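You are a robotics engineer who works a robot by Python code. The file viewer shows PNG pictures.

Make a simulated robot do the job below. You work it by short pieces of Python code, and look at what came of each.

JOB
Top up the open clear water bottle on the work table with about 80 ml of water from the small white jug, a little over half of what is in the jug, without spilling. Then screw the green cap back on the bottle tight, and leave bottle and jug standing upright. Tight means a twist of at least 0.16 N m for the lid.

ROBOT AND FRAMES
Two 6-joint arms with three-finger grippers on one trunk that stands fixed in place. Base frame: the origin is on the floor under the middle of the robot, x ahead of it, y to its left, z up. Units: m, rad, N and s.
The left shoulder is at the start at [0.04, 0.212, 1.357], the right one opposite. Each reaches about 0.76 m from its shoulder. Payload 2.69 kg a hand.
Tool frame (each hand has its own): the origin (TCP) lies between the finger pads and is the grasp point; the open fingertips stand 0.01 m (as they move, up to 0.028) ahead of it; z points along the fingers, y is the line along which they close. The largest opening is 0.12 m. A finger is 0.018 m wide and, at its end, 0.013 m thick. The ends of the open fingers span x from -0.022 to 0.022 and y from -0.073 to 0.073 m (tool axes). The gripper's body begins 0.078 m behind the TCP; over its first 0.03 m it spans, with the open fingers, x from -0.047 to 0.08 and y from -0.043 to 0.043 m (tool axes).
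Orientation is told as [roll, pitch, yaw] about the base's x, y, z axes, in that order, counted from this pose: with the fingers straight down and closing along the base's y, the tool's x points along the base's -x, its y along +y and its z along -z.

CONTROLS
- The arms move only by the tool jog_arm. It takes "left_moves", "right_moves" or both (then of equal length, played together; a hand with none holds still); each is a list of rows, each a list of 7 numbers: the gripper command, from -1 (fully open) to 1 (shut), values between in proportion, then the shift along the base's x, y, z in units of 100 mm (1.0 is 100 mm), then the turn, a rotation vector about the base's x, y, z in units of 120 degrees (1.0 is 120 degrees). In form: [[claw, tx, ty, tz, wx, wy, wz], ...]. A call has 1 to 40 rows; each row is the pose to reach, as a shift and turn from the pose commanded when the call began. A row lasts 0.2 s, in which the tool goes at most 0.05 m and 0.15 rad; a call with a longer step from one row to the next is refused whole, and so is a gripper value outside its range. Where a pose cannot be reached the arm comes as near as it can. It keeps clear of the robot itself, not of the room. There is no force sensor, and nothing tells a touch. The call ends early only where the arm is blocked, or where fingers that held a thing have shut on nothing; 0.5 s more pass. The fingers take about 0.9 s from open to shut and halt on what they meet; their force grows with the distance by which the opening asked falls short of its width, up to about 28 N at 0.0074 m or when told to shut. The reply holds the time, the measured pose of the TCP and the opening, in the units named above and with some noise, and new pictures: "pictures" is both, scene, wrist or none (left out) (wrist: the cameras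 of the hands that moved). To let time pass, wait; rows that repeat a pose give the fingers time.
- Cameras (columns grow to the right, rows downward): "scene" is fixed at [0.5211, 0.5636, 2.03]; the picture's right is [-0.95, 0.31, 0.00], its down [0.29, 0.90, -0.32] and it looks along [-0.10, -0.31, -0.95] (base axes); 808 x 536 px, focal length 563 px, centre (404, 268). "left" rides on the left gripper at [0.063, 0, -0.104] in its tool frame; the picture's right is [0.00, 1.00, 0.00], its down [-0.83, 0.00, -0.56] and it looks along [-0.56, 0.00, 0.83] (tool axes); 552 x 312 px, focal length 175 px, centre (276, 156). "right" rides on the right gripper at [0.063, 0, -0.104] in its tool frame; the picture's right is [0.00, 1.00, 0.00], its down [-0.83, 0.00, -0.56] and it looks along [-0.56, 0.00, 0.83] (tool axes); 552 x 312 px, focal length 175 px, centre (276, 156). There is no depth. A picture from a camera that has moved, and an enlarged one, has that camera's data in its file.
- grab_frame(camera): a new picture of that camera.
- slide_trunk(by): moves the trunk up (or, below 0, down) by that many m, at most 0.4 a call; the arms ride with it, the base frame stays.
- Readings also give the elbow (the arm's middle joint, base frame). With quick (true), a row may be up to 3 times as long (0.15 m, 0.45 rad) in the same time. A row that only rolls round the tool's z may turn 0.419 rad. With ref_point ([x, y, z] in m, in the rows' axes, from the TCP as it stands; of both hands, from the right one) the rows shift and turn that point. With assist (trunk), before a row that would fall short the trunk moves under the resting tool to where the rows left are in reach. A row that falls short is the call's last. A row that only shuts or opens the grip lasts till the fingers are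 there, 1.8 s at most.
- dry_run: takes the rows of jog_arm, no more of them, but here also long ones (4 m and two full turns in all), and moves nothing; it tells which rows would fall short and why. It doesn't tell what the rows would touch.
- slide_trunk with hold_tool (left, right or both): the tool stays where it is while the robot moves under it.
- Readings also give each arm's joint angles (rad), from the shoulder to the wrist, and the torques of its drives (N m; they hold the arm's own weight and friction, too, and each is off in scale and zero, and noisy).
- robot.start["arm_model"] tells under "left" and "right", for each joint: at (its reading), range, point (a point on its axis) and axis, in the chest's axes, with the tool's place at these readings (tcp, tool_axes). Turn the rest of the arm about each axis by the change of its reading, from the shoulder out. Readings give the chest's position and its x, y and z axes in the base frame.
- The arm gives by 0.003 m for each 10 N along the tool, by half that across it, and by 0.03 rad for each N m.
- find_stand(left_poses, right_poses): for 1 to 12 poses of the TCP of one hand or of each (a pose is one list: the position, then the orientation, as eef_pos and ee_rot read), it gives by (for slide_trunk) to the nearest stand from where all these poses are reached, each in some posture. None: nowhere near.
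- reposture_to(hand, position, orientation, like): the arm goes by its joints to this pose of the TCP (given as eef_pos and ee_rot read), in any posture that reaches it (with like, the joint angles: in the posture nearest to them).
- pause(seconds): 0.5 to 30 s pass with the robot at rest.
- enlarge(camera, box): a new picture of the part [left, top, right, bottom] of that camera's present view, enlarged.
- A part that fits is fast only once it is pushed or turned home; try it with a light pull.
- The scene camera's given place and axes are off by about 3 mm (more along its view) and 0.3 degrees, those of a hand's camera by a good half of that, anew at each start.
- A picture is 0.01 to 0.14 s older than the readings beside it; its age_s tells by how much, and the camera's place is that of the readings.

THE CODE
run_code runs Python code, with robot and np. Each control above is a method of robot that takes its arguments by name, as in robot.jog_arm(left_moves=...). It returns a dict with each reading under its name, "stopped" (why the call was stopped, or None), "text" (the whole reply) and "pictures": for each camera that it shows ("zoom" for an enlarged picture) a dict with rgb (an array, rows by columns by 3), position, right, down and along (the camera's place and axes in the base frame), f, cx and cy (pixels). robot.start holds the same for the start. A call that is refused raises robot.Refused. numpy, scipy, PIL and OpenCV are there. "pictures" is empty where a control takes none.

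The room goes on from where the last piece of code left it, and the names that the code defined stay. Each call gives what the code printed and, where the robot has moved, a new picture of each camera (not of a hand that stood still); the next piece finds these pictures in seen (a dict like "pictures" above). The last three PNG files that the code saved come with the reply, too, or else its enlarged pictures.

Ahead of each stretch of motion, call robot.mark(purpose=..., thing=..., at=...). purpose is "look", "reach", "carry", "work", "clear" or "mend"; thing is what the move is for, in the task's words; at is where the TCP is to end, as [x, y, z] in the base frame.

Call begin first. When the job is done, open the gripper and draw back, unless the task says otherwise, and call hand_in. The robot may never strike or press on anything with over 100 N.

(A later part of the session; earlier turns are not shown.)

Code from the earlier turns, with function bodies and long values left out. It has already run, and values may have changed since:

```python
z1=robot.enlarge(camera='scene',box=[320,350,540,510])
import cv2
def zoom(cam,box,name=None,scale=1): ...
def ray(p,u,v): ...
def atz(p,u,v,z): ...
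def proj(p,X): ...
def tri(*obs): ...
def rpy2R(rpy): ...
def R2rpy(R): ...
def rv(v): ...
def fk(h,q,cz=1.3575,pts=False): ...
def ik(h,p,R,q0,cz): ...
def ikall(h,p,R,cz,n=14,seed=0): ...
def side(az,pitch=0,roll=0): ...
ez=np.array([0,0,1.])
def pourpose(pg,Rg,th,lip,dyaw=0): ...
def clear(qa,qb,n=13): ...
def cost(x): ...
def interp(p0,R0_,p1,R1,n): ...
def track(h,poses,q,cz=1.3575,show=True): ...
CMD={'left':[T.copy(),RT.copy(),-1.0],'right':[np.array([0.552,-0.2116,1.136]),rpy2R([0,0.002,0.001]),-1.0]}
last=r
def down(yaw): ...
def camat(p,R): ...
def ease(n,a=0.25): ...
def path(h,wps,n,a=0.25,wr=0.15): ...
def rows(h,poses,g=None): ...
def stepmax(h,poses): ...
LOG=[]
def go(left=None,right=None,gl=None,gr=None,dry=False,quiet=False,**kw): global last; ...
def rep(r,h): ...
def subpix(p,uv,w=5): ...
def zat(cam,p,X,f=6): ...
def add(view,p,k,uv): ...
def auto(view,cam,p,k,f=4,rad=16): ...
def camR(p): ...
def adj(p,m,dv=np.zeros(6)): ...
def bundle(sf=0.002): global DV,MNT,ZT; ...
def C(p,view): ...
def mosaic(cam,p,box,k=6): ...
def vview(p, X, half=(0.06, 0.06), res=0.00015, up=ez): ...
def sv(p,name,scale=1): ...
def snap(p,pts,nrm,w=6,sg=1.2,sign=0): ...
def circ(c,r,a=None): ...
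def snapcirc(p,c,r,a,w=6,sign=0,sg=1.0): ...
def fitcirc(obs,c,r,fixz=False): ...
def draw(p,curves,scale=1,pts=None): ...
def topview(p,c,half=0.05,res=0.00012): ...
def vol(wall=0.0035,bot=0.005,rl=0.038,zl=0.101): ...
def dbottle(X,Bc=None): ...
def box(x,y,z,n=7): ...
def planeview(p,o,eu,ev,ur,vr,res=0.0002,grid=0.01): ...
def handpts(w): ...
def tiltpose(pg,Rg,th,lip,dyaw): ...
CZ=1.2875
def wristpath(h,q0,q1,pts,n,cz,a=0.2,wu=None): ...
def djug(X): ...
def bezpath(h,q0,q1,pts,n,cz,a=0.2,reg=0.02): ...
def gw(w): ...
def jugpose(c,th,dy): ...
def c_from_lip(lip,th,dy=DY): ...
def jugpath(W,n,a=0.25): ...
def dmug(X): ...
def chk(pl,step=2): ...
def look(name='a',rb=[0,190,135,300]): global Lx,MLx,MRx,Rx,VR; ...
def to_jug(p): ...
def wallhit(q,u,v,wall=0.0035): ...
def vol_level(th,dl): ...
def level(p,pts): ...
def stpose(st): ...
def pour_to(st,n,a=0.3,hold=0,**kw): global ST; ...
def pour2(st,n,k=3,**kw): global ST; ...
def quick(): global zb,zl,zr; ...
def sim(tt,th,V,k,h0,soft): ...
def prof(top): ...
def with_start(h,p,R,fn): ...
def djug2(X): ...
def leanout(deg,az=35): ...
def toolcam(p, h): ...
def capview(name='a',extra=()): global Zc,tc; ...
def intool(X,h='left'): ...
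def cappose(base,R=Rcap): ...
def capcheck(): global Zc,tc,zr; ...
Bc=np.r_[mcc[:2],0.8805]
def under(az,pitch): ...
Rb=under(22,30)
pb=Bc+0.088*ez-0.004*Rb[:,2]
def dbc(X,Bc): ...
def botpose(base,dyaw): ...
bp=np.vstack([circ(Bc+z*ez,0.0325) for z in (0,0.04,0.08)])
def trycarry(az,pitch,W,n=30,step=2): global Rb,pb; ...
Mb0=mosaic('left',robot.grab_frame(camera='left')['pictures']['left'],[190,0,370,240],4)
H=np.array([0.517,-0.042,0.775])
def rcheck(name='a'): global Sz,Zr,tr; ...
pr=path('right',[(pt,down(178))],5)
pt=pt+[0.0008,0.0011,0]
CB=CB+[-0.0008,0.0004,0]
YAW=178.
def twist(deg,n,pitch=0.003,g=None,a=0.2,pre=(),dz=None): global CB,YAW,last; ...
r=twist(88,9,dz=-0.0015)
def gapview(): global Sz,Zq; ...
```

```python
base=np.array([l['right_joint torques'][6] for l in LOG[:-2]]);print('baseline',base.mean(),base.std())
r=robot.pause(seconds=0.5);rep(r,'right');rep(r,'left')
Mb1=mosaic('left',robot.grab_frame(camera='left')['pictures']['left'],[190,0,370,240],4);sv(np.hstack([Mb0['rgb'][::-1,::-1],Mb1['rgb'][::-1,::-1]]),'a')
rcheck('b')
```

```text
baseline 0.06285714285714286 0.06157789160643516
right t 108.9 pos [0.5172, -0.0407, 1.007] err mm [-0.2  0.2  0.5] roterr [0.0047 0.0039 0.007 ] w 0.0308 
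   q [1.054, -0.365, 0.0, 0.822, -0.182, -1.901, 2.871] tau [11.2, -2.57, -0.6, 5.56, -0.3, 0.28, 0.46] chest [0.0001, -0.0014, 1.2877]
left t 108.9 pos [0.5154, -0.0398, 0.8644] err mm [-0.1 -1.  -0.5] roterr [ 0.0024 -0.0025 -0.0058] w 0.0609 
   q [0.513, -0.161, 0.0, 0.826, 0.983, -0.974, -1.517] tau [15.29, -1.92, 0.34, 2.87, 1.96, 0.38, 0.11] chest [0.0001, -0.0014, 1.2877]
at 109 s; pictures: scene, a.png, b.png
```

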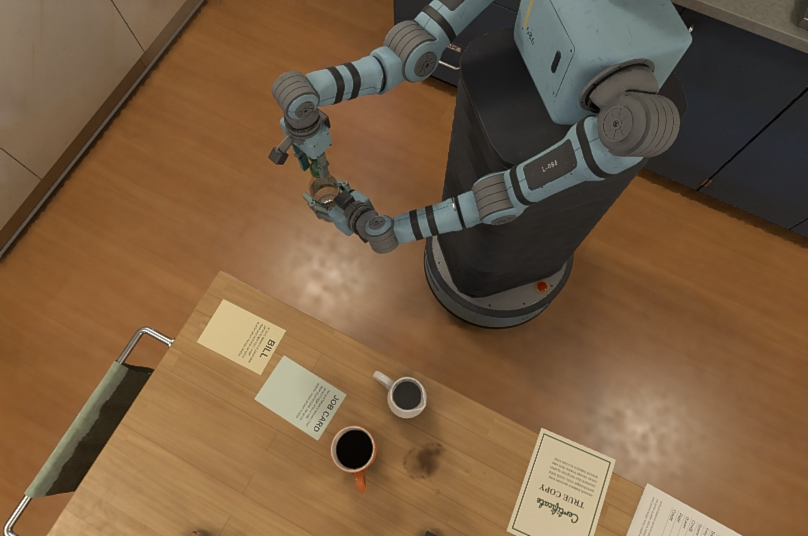

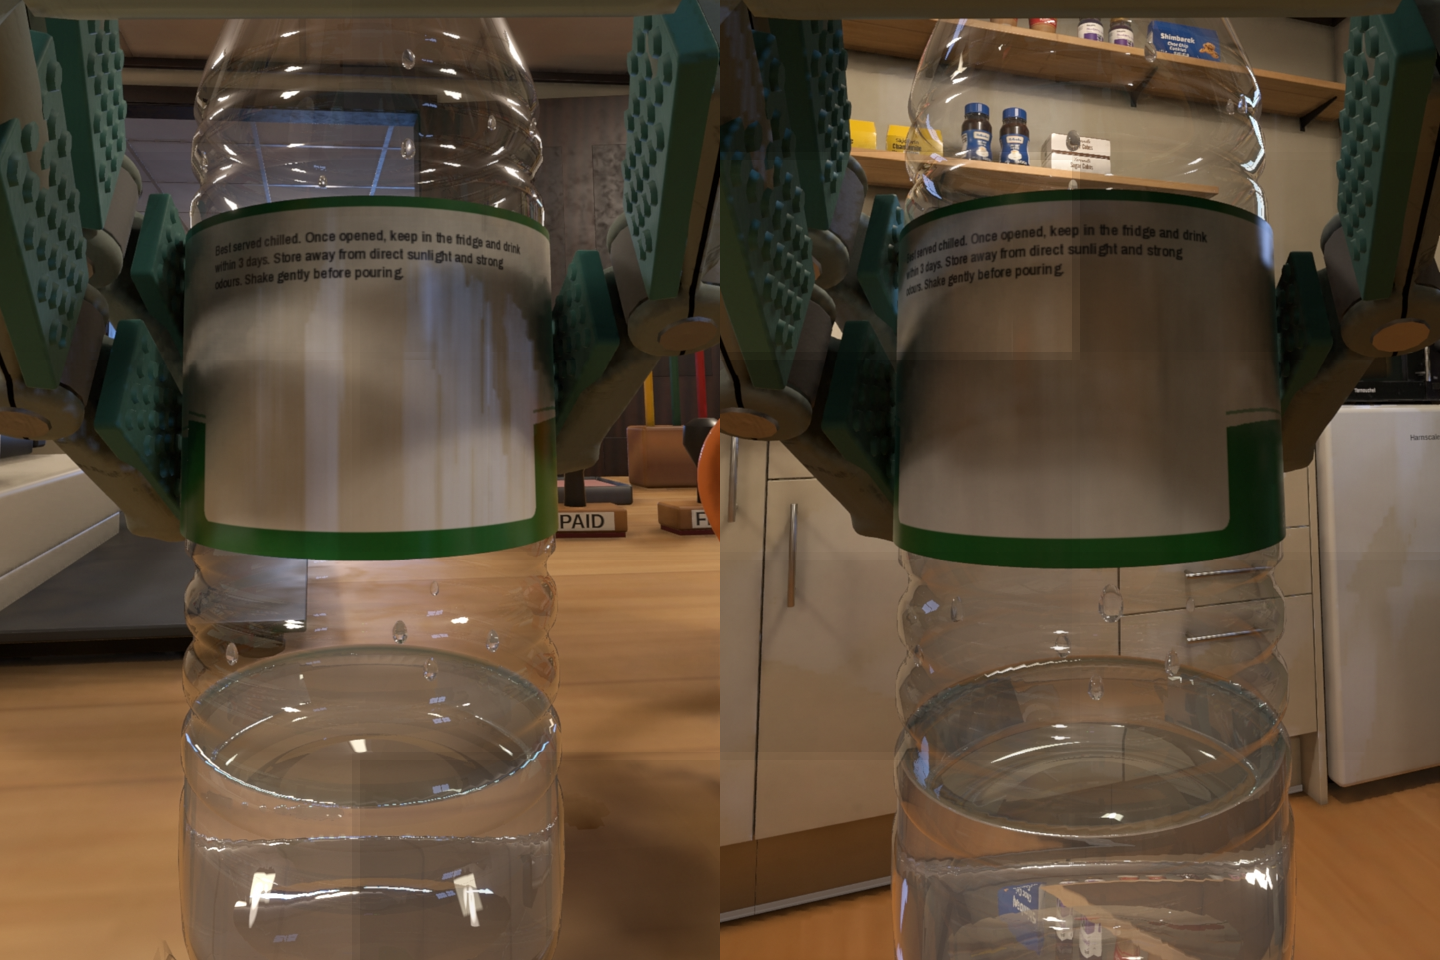

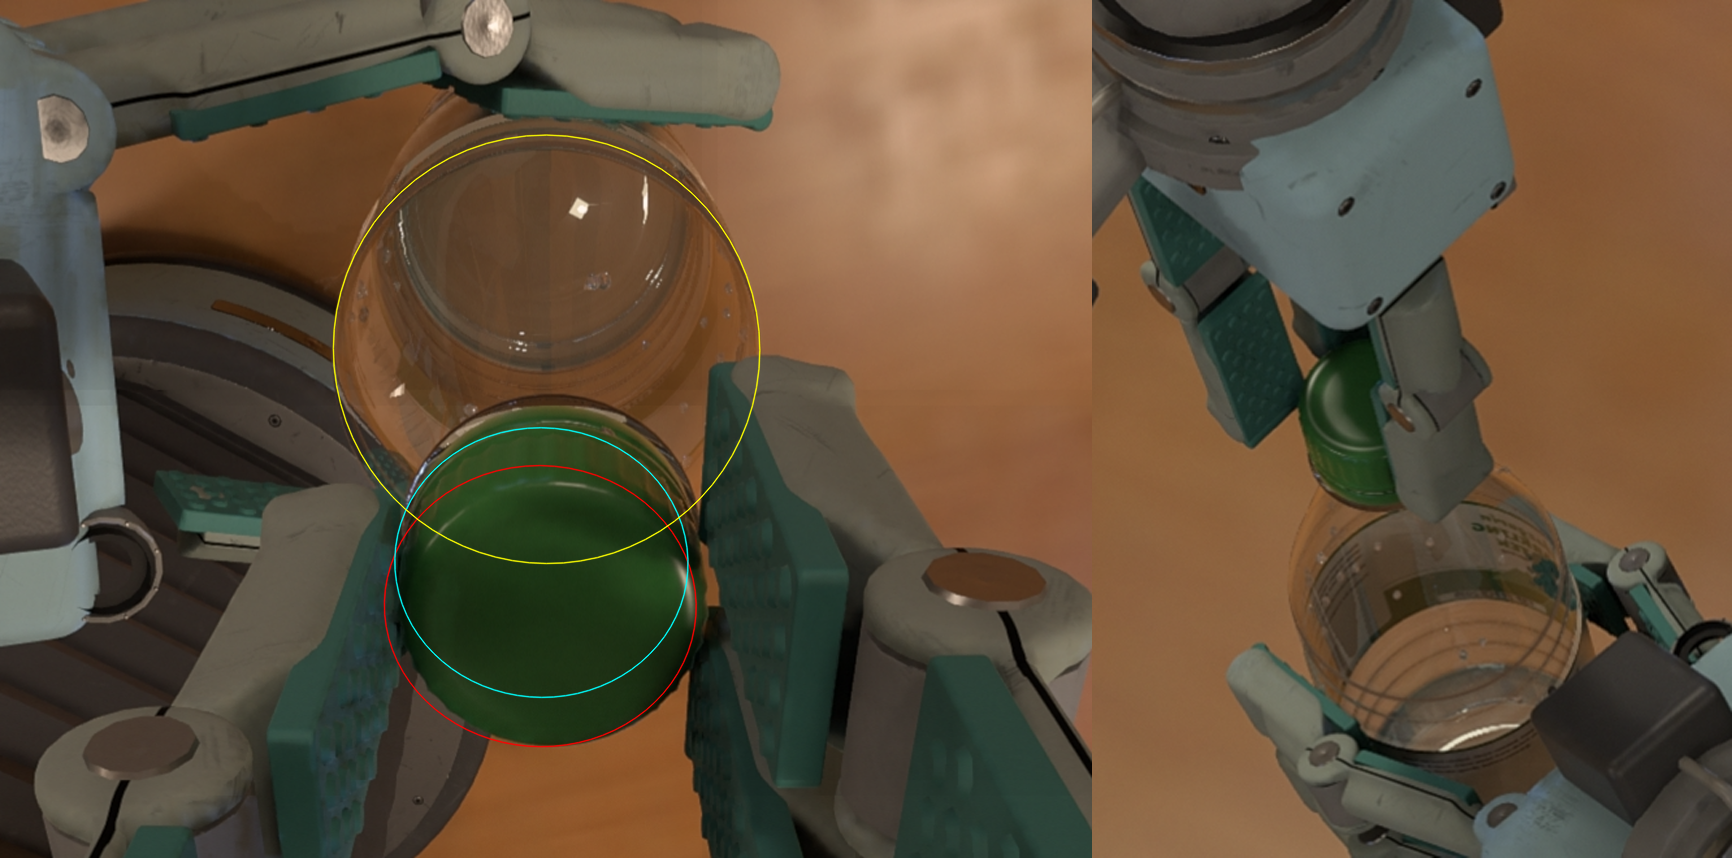

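```python
pup=np.array([0.524,-0.046,1.05])
robot.mark(purpose='clear',thing='green cap',at=pup.tolist())
pr=[tuple(CMD['right'][:2])]*2+path('right',[(pup,CMD['right'][1])],5)
d=go(right=pr,dry=True)
if 'short' not in d['text']:
    r=go(right=pr,gr=[gw(w) for w in (0.036,0.06,0.08,0.1,0.12,0.12,0.12)]);rep(r,'left')
    Mb2=mosaic('left',robot.grab_frame(camera='left')['pictures']['left'],[190,0,370,240],4)
    ims=[]
    for m in (Mb0,Mb2):
        t_=toolcam(m,'L');ims.append(draw(t_,[(circ(Bc+z*ez,0.0322)-pb)@Rb for z in (0.0585,0.1085)]+[(circ(Bc+0.031*ez,0.031)-pb)@Rb]))
    sv((255*(np.hstack(ims)/255.)**0.7).astype(np.uint8),'a')
```

```text
[(np.float64(0.0118), np.float64(0.0))]
every row is in reach
right t 111.5 pos [0.524, -0.0462, 1.0506] err mm [ 0.  -0.2  0.6] roterr [ 0.0008 -0.0053  0.003 ] w 0.1203 
   q [1.148, -0.354, 0.0, 0.817, -0.157, -1.981, 2.88] tau [10.51, -2.59, -0.85, 4.88, -0.12, 0.07, 0.07] chest [0.0001, -0.0015, 1.2877]
left t 111.5 pos [0.5155, -0.0395, 0.8642] err mm [ 0.  -0.7 -0.7] roterr [0.0001 0.     0.001 ] w 0.0611 
   q [0.506, -0.162, 0.0, 0.836, 0.979, -0.969, -1.508] tau [15.48, -2.36, 0.44, 3.19, 1.73, 0.18, -0.1] chest [0.0001, -0.0015, 1.2877]
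at 112 s; pictures: scene, right, a.png
```

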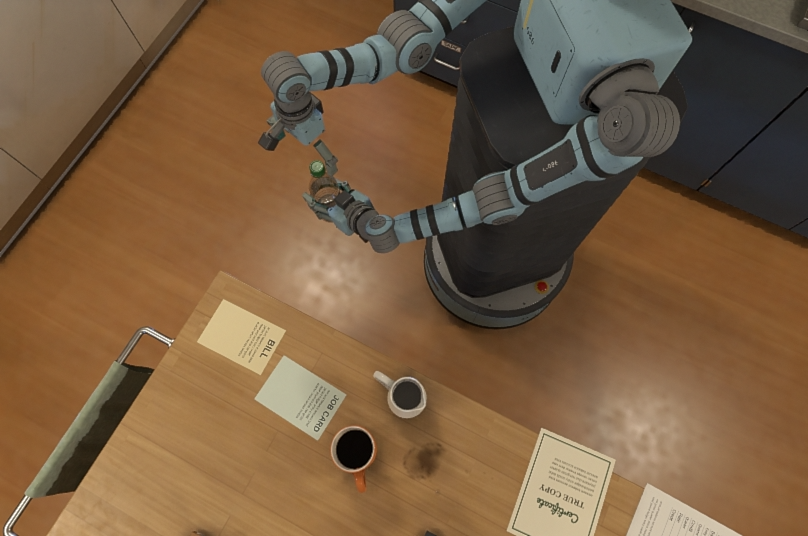

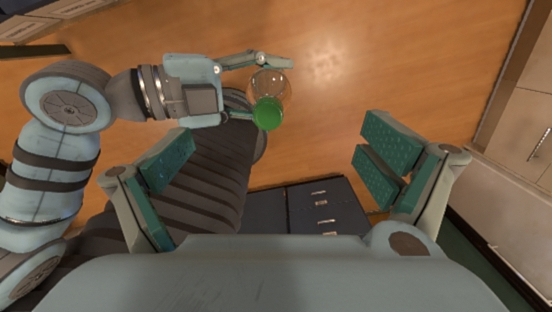

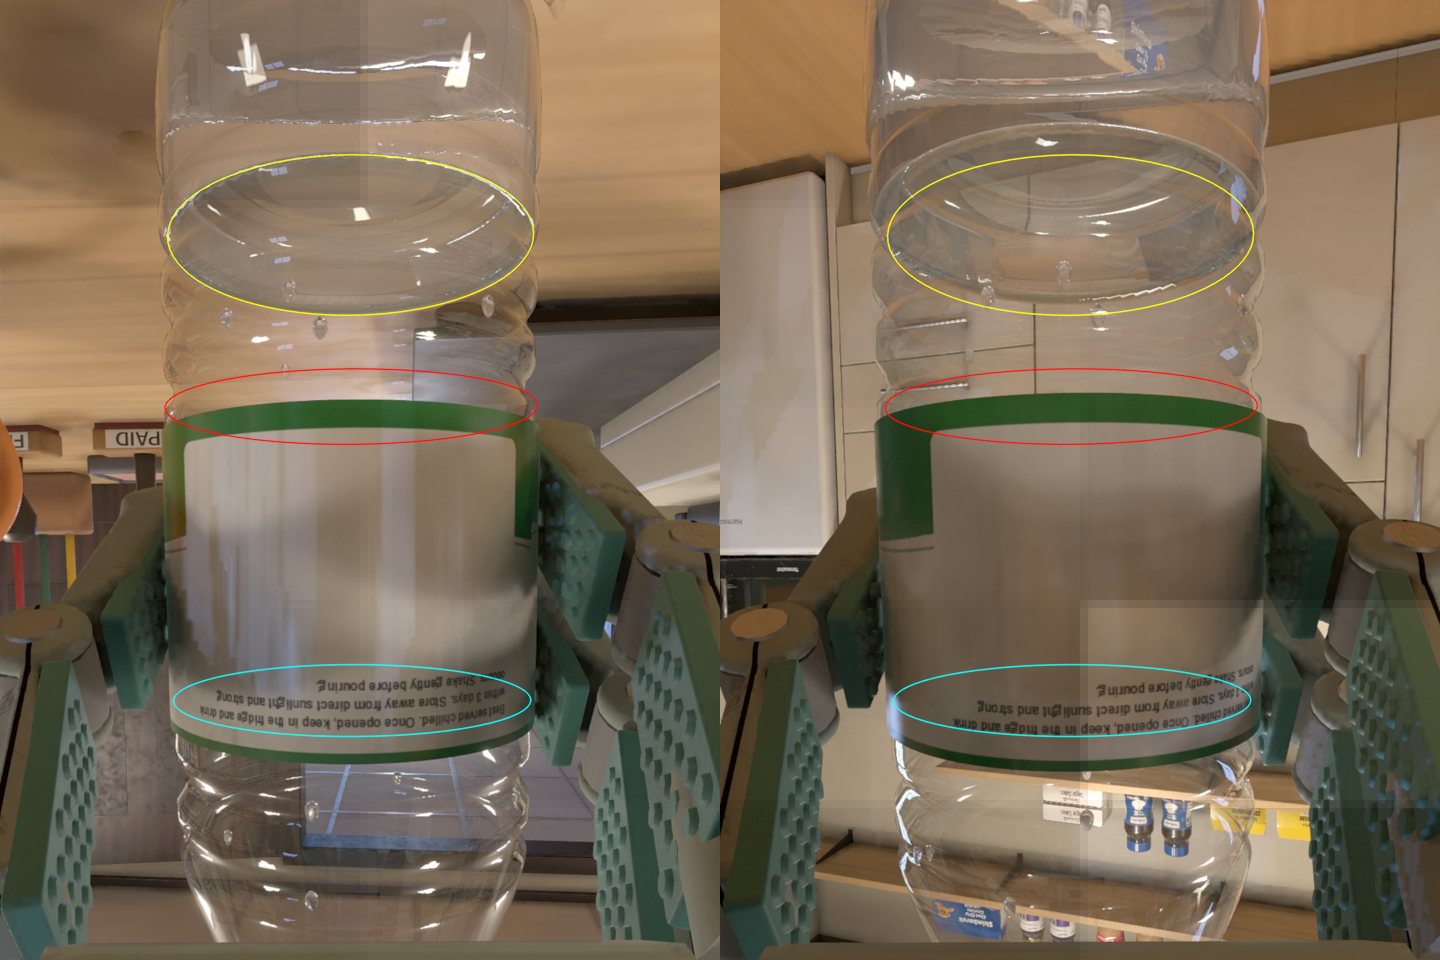

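```python
def wcam(m):
    t_=toolcam(m,'L');q=dict(t_);q['position']=pb+Rb@t_['position']
    for k in('right','down','along'): q[k]=Rb@t_[k]
    q['rgb']=(255*(m['rgb']/255.)**0.6).astype(np.uint8);return q
u40=np.array([np.cos(np.radians(40)),np.sin(np.radians(40)),0]);v40=np.cross(ez,u40);A_=np.arange(165,276,5.)
res=[]
for m,off in ((Mb0,0),(Mb2,-0.004)):
    w=wcam(m);o=[]
    for z,row,(ul,ur) in ((0.0625,440,(164,539) if off==0 else (155,547)),(0.1125,715,(170,534) if off==0 else (167,540))):
        e=snap(w,[(ul,row),(ur,row)],[[1,0]]*2,3,1.0);ds=[ray(w,*x)[1] for x in e];an=[np.arctan2(d[1],d[0]) for d in ds]
        D=0.0325/np.sin(abs(an[0]-an[1])/2);c=w['position'][:2]+D*np.array([np.cos(np.mean(an)),np.sin(np.mean(an))])
        U=snapcirc(w,np.r_[c,Bc[2]+z],0.0325,[200,210,220,230,240],6);zz=[]
        for uv in U:
            oo,d=ray(w,*uv);t=np.arange(0.06,0.14,0.00005);X=oo+t[:,None]*d;zz.append(X[np.argmax(np.linalg.norm(X[:,:2]-c,axis=1)<0.0325),2]-Bc[2])
        o.append([(c-Bc[:2])@u40[:2],(c-Bc[:2])@v40[:2],np.median(zz)])
    res.append(o)
print(np.array(res)*1000,(np.array(res[1])-res[0])*1000)
CB=H+0.202*ez;rcheck('b')
```

```text
[[[ -1.1302  -0.0139  62.7865]
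  [ -1.9753   0.1444 111.7965]]

 [[ -5.304   -0.0704  62.8665]
  [ -4.7277   0.2626 112.016 ]]] [[-4.1738 -0.0564  0.0799]
 [-2.7525  0.1182  0.2195]]
at 112 s; pictures: b.png
```

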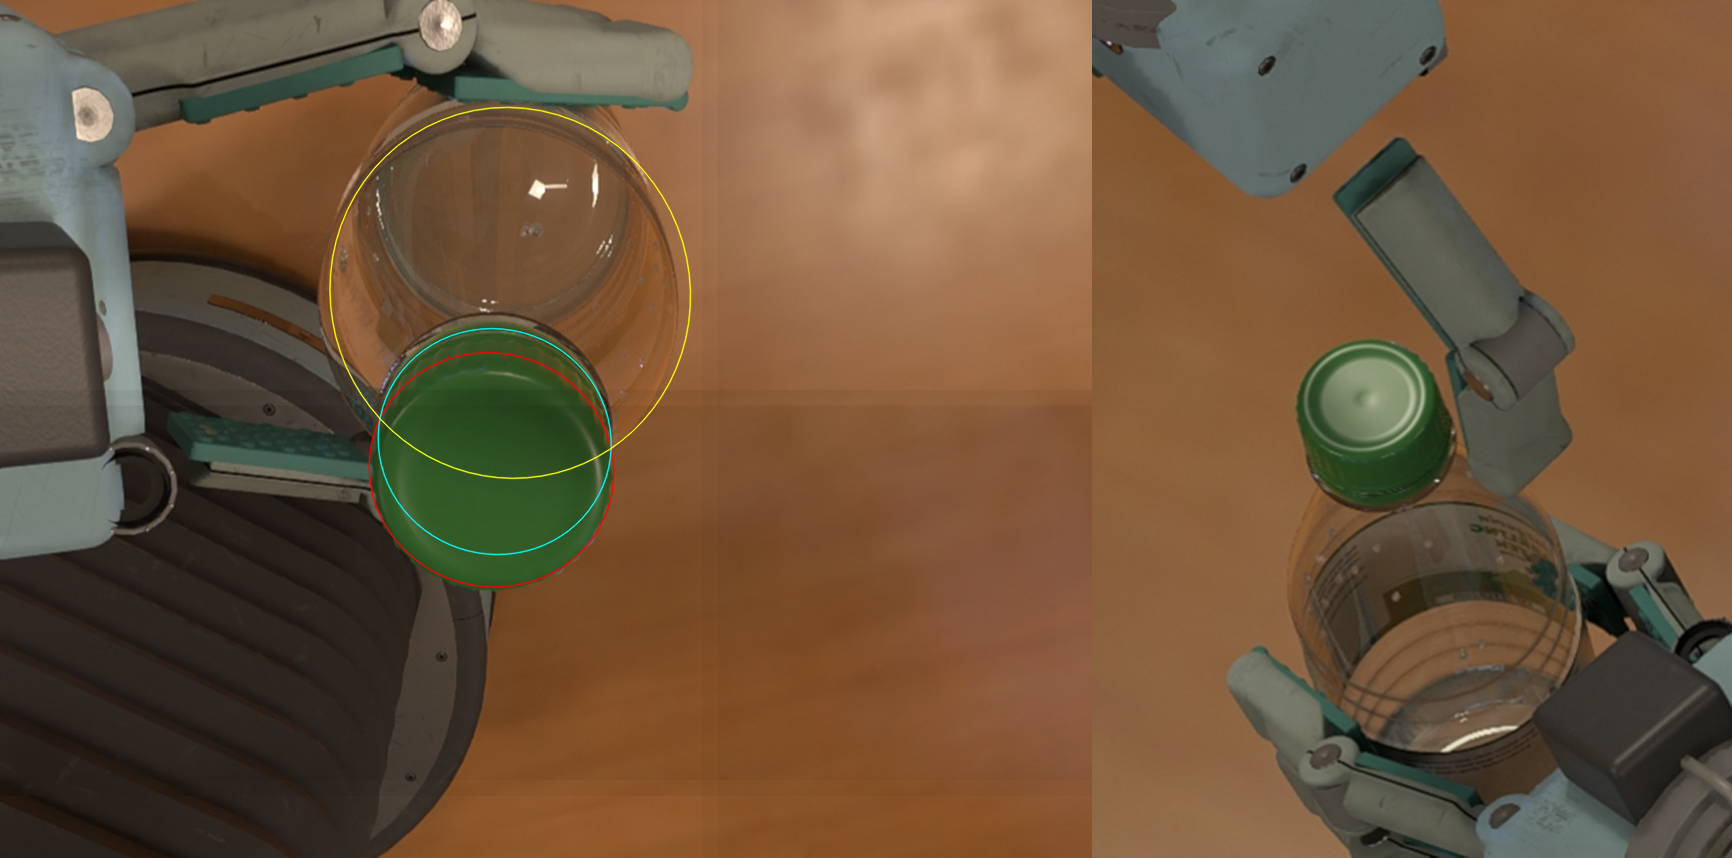

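```python
Bh=Bc-0.006*u40-0.0008*ez;Rfix=rv(-v40*np.radians(1.66))
def botpose2(base,az): Rz=rv(ez*np.radians(az-40))@Rfix;return (np.asarray(base)+Rz@(pb-Bh),Rz@Rb)
pl=path('left',[botpose2(b,a) for b,a in [([0.487,0.07,0.782],-40),([0.425,0.27,0.86],2),([0.368,0.457,0.908],38),(Bc+[-.007,-.006,0.02],51),(Bc-0.0005*ez,52)]],34)
q=np.array(last['left_joint angles']);o=[]
for p,R in pl:
    q,e=ik('left',p,R,q,CZ);X=np.r_[p+handpts(0.064)@R.T,p+((bp-Bc)@Rfix+Bh-pb)@(R@Rb.T).T];ot=X[:,0]+X[:,1]>0.84
    o.append([e,q[1],djug(X),X[ot,2].min() if ot.any() else 9])
print(np.array(o).round(3).T)
d=go(pl,dry=True)
if 'short' not in d['text'] and np.min(o,0)[2]>0.018:
    robot.mark(purpose='carry',thing='clear water bottle',at=pl[-1][0].tolist())
    r=go(pl)
    Mb3=mosaic('left',robot.grab_frame(camera='left')['pictures']['left'],[190,0,370,240],4);sv(np.hstack([Mb2['rgb'][::-1,::-1],Mb3['rgb'][::-1,::-1]]),'a')
```

```text
[[ 0.     0.     0.     0.     0.     0.     0.     0.     0.     0.
   0.     0.     0.     0.     0.     0.     0.     0.     0.     0.
   0.     0.     0.     0.     0.     0.     0.     0.     0.     0.
   0.     0.     0.     0.   ]
 [-0.159 -0.155 -0.147 -0.136 -0.121 -0.103 -0.082 -0.056 -0.027  0.003
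   0.035  0.07   0.108  0.15   0.197  0.247  0.3    0.359  0.427  0.505
   0.592  0.685  0.776  0.855  0.915  0.937  0.922  0.894  0.865  0.842
   0.819  0.789  0.77   0.764]
 [ 0.221  0.218  0.214  0.21   0.206  0.203  0.203  0.207  0.214  0.216
   0.209  0.196  0.176  0.156  0.136  0.114  0.088  0.066  0.051  0.047
   0.049  0.043  0.038  0.029  0.023  0.028  0.034  0.038  0.045  0.044
   0.041  0.037  0.036  0.035]
 [ 9.     9.     9.     9.     9.     9.     9.     9.     9.     9.
   9.     9.     9.     9.     9.     9.     9.     9.     9.     9.
   9.     1.002  0.907  0.908  0.908  0.907  0.906  0.904  0.903  0.901
   0.897  0.888  0.882  0.88 ]]
[(np.float64(0.0343), np.float64(0.0946))]
every row is in reach
left t 118.7 pos [0.4487, 0.6008, 0.9707] err mm [ 1.  -0.8 -0. ] roterr [-0.0001 -0.0016 -0.0033] w 0.0611 
   q [0.093, 0.764, 0.0, 1.496, -0.206, -0.96, 1.162] tau [7.92, 7.96, 0.33, 1.92, -1.39, 0.6, -0.05] chest [-0.0004, -0.0017, 1.2877]
at 119 s; pictures: scene, left, a.png
```

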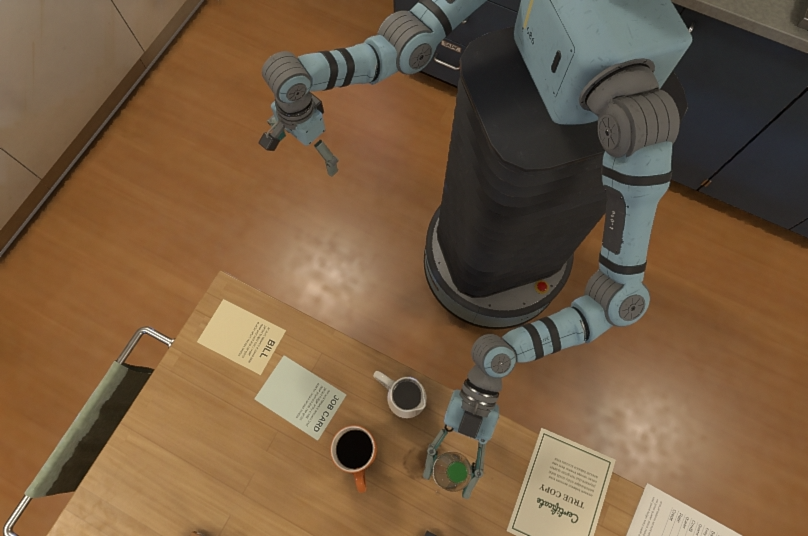

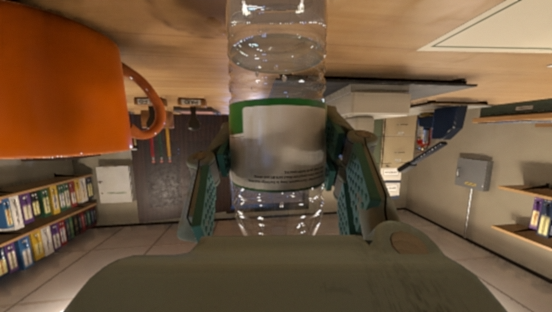

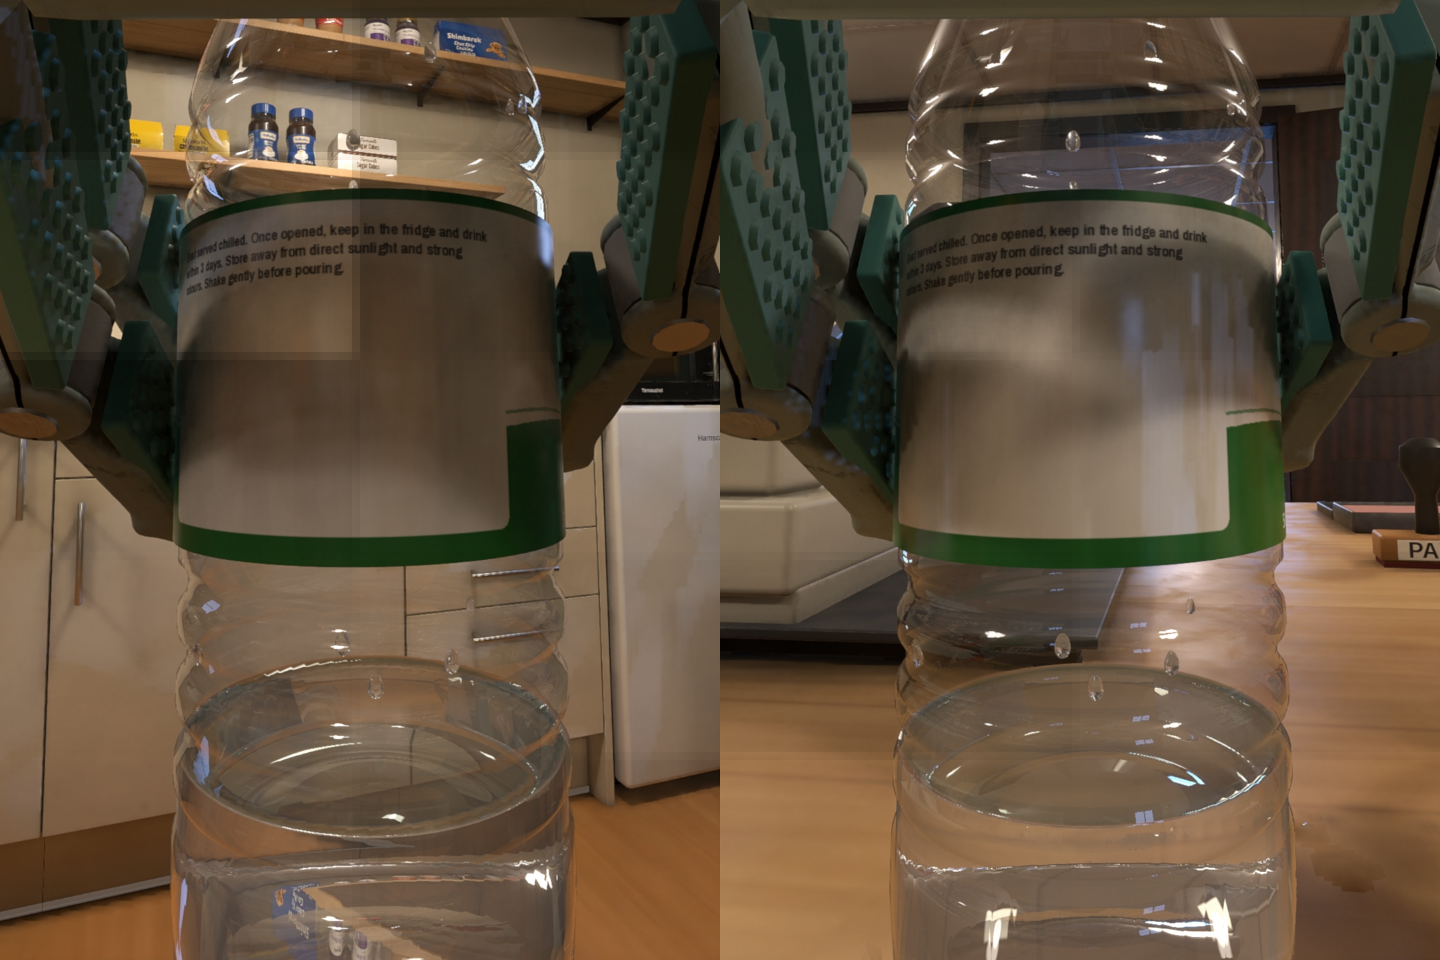

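```python
p0,R0c=CMD['left'][0].copy(),CMD['left'][1].copy()
pend=np.array([0.355,0.50,1.015])
pl=[(p0,R0c)]*3+path('left',[(p0-0.06*R0c[:,2],R0c),(pend,under(50,20))],11)
g2=[0.066,0.078,0.095]+[0.095]*7+[0.105,0.12,0.12,0.12];q=np.array(last['left_joint angles']);o=[]
for (p,R),w in zip(pl,g2):
    q,e=ik('left',p,R,q,CZ);X=p+handpts(w)@R.T;o.append([e,q[1],djug(X),dbc(X,Bc)])
print(np.array(o).round(3).T)
d=go(pl,dry=True)
if 'short' not in d['text'] and np.min(o,0)[2]>0.012:
    robot.mark(purpose='clear',thing='clear water bottle',at=pend.tolist())
    r=go(pl,gl=[gw(w) for w in g2])
    zf=zoom('scene',[320,350,540,510]);sv(np.hstack([z1['pictures']['zoom']['rgb'],zf['rgb']]),'a')
    Lf=robot.grab_frame(camera='left')['pictures']['left'];Mf=C(mosaic('left',Lf,[190,30,370,240]),'Lx');sv(vview(Mf,Bc+0.105*ez,(0.08,0.13),0.00026),'b')
```

```text
[[0.    0.    0.    0.    0.    0.    0.    0.    0.    0.    0.    0.
  0.    0.   ]
 [0.764 0.764 0.764 0.768 0.781 0.802 0.823 0.839 0.849 0.853 0.848 0.835
  0.822 0.817]
 [0.035 0.035 0.035 0.035 0.031 0.025 0.023 0.024 0.024 0.025 0.025 0.028
  0.033 0.035]
 [0.001 0.007 0.015 0.015 0.015 0.014 0.017 0.024 0.036 0.05  0.071 0.093
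  0.101 0.104]]
[(np.float64(0.0178), np.float64(0.0278))]
every row is in reach
left t 122.4 pos [0.3548, 0.4989, 1.0146] err mm [-0.2 -1.1 -0.4] roterr [ 0.0007 -0.0028  0.0006] w 0.1196 
   q [-0.356, 0.812, 0.0, 2.187, -0.44, -1.356, 1.396] tau [4.52, 6.35, 0.22, 1.92, -2.12, 0.44, -0.13] chest [-0.0003, -0.0013, 1.2877]
at 122 s; pictures: scene, left, a.png, b.png
```

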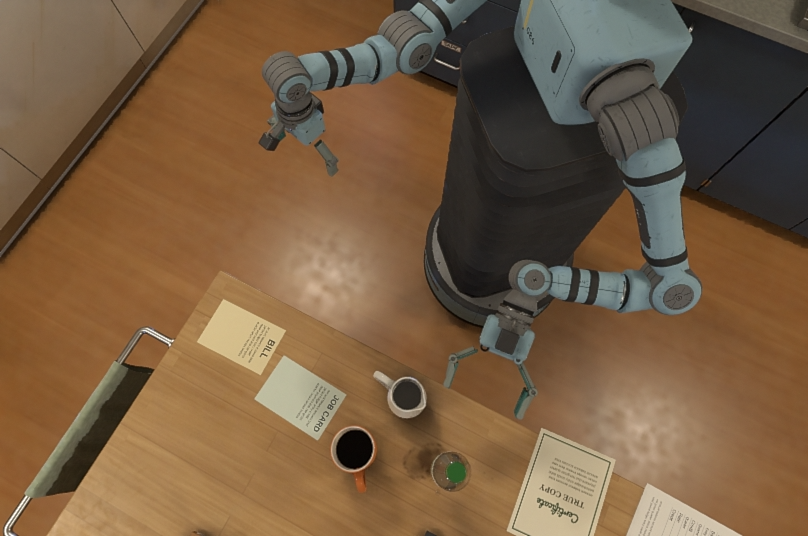

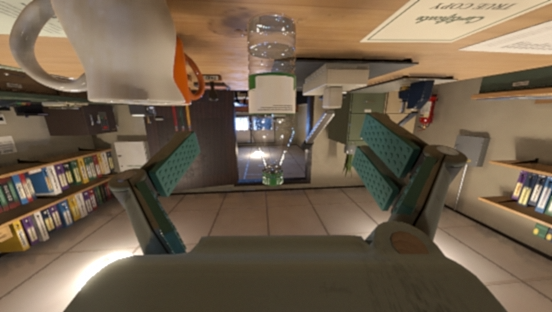

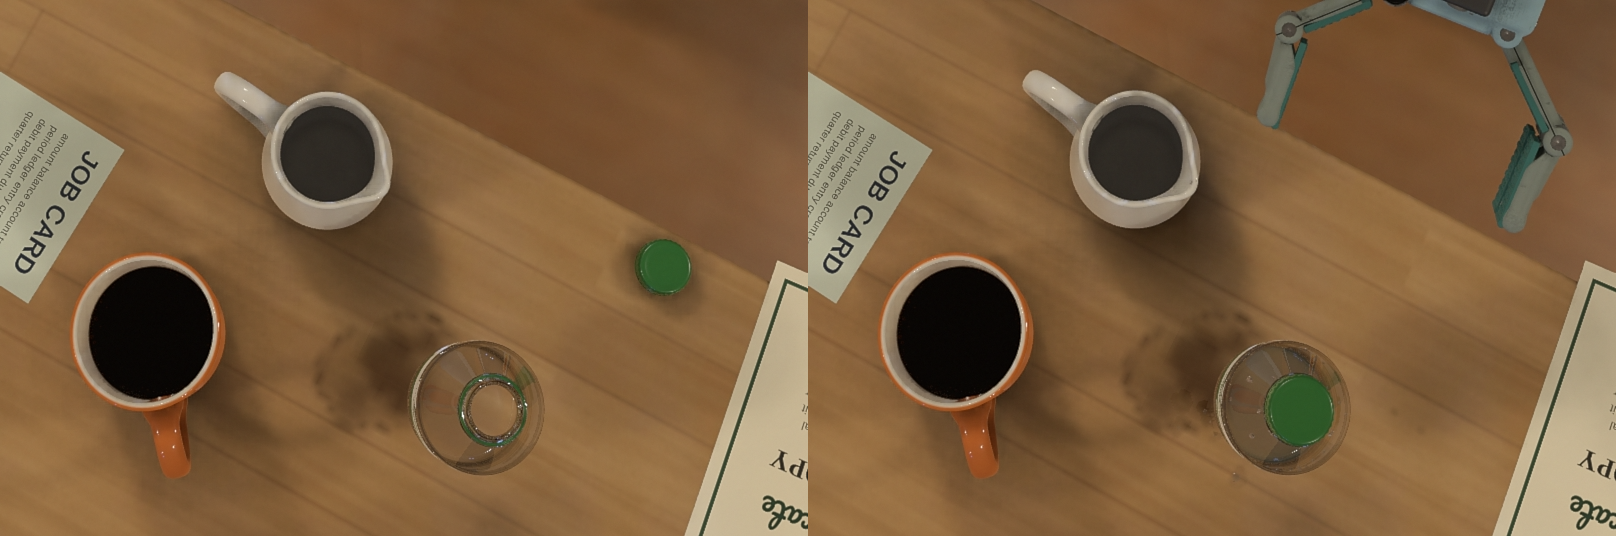

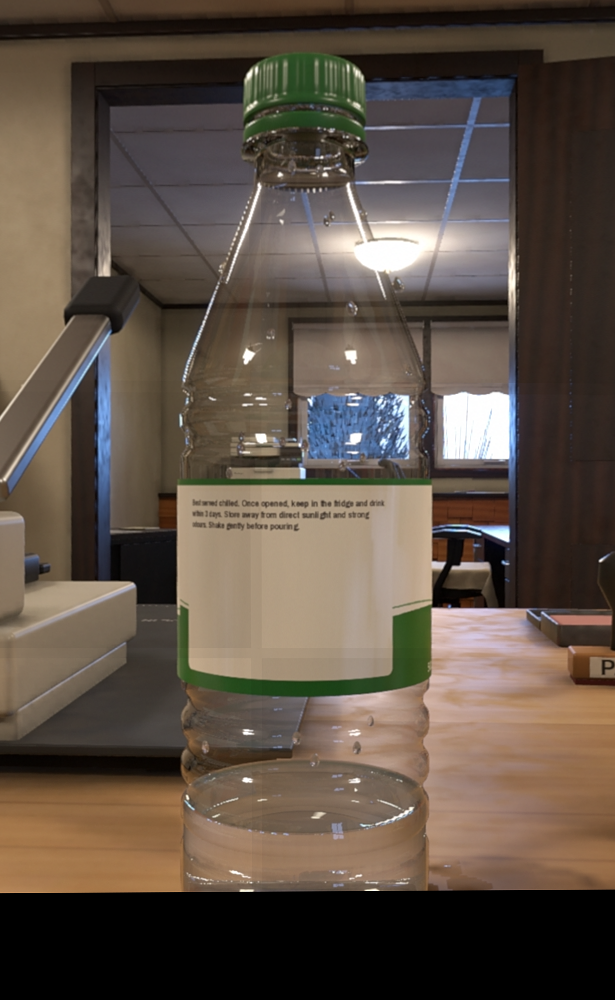

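Request:
hand_in()

```text
Handed in.
```

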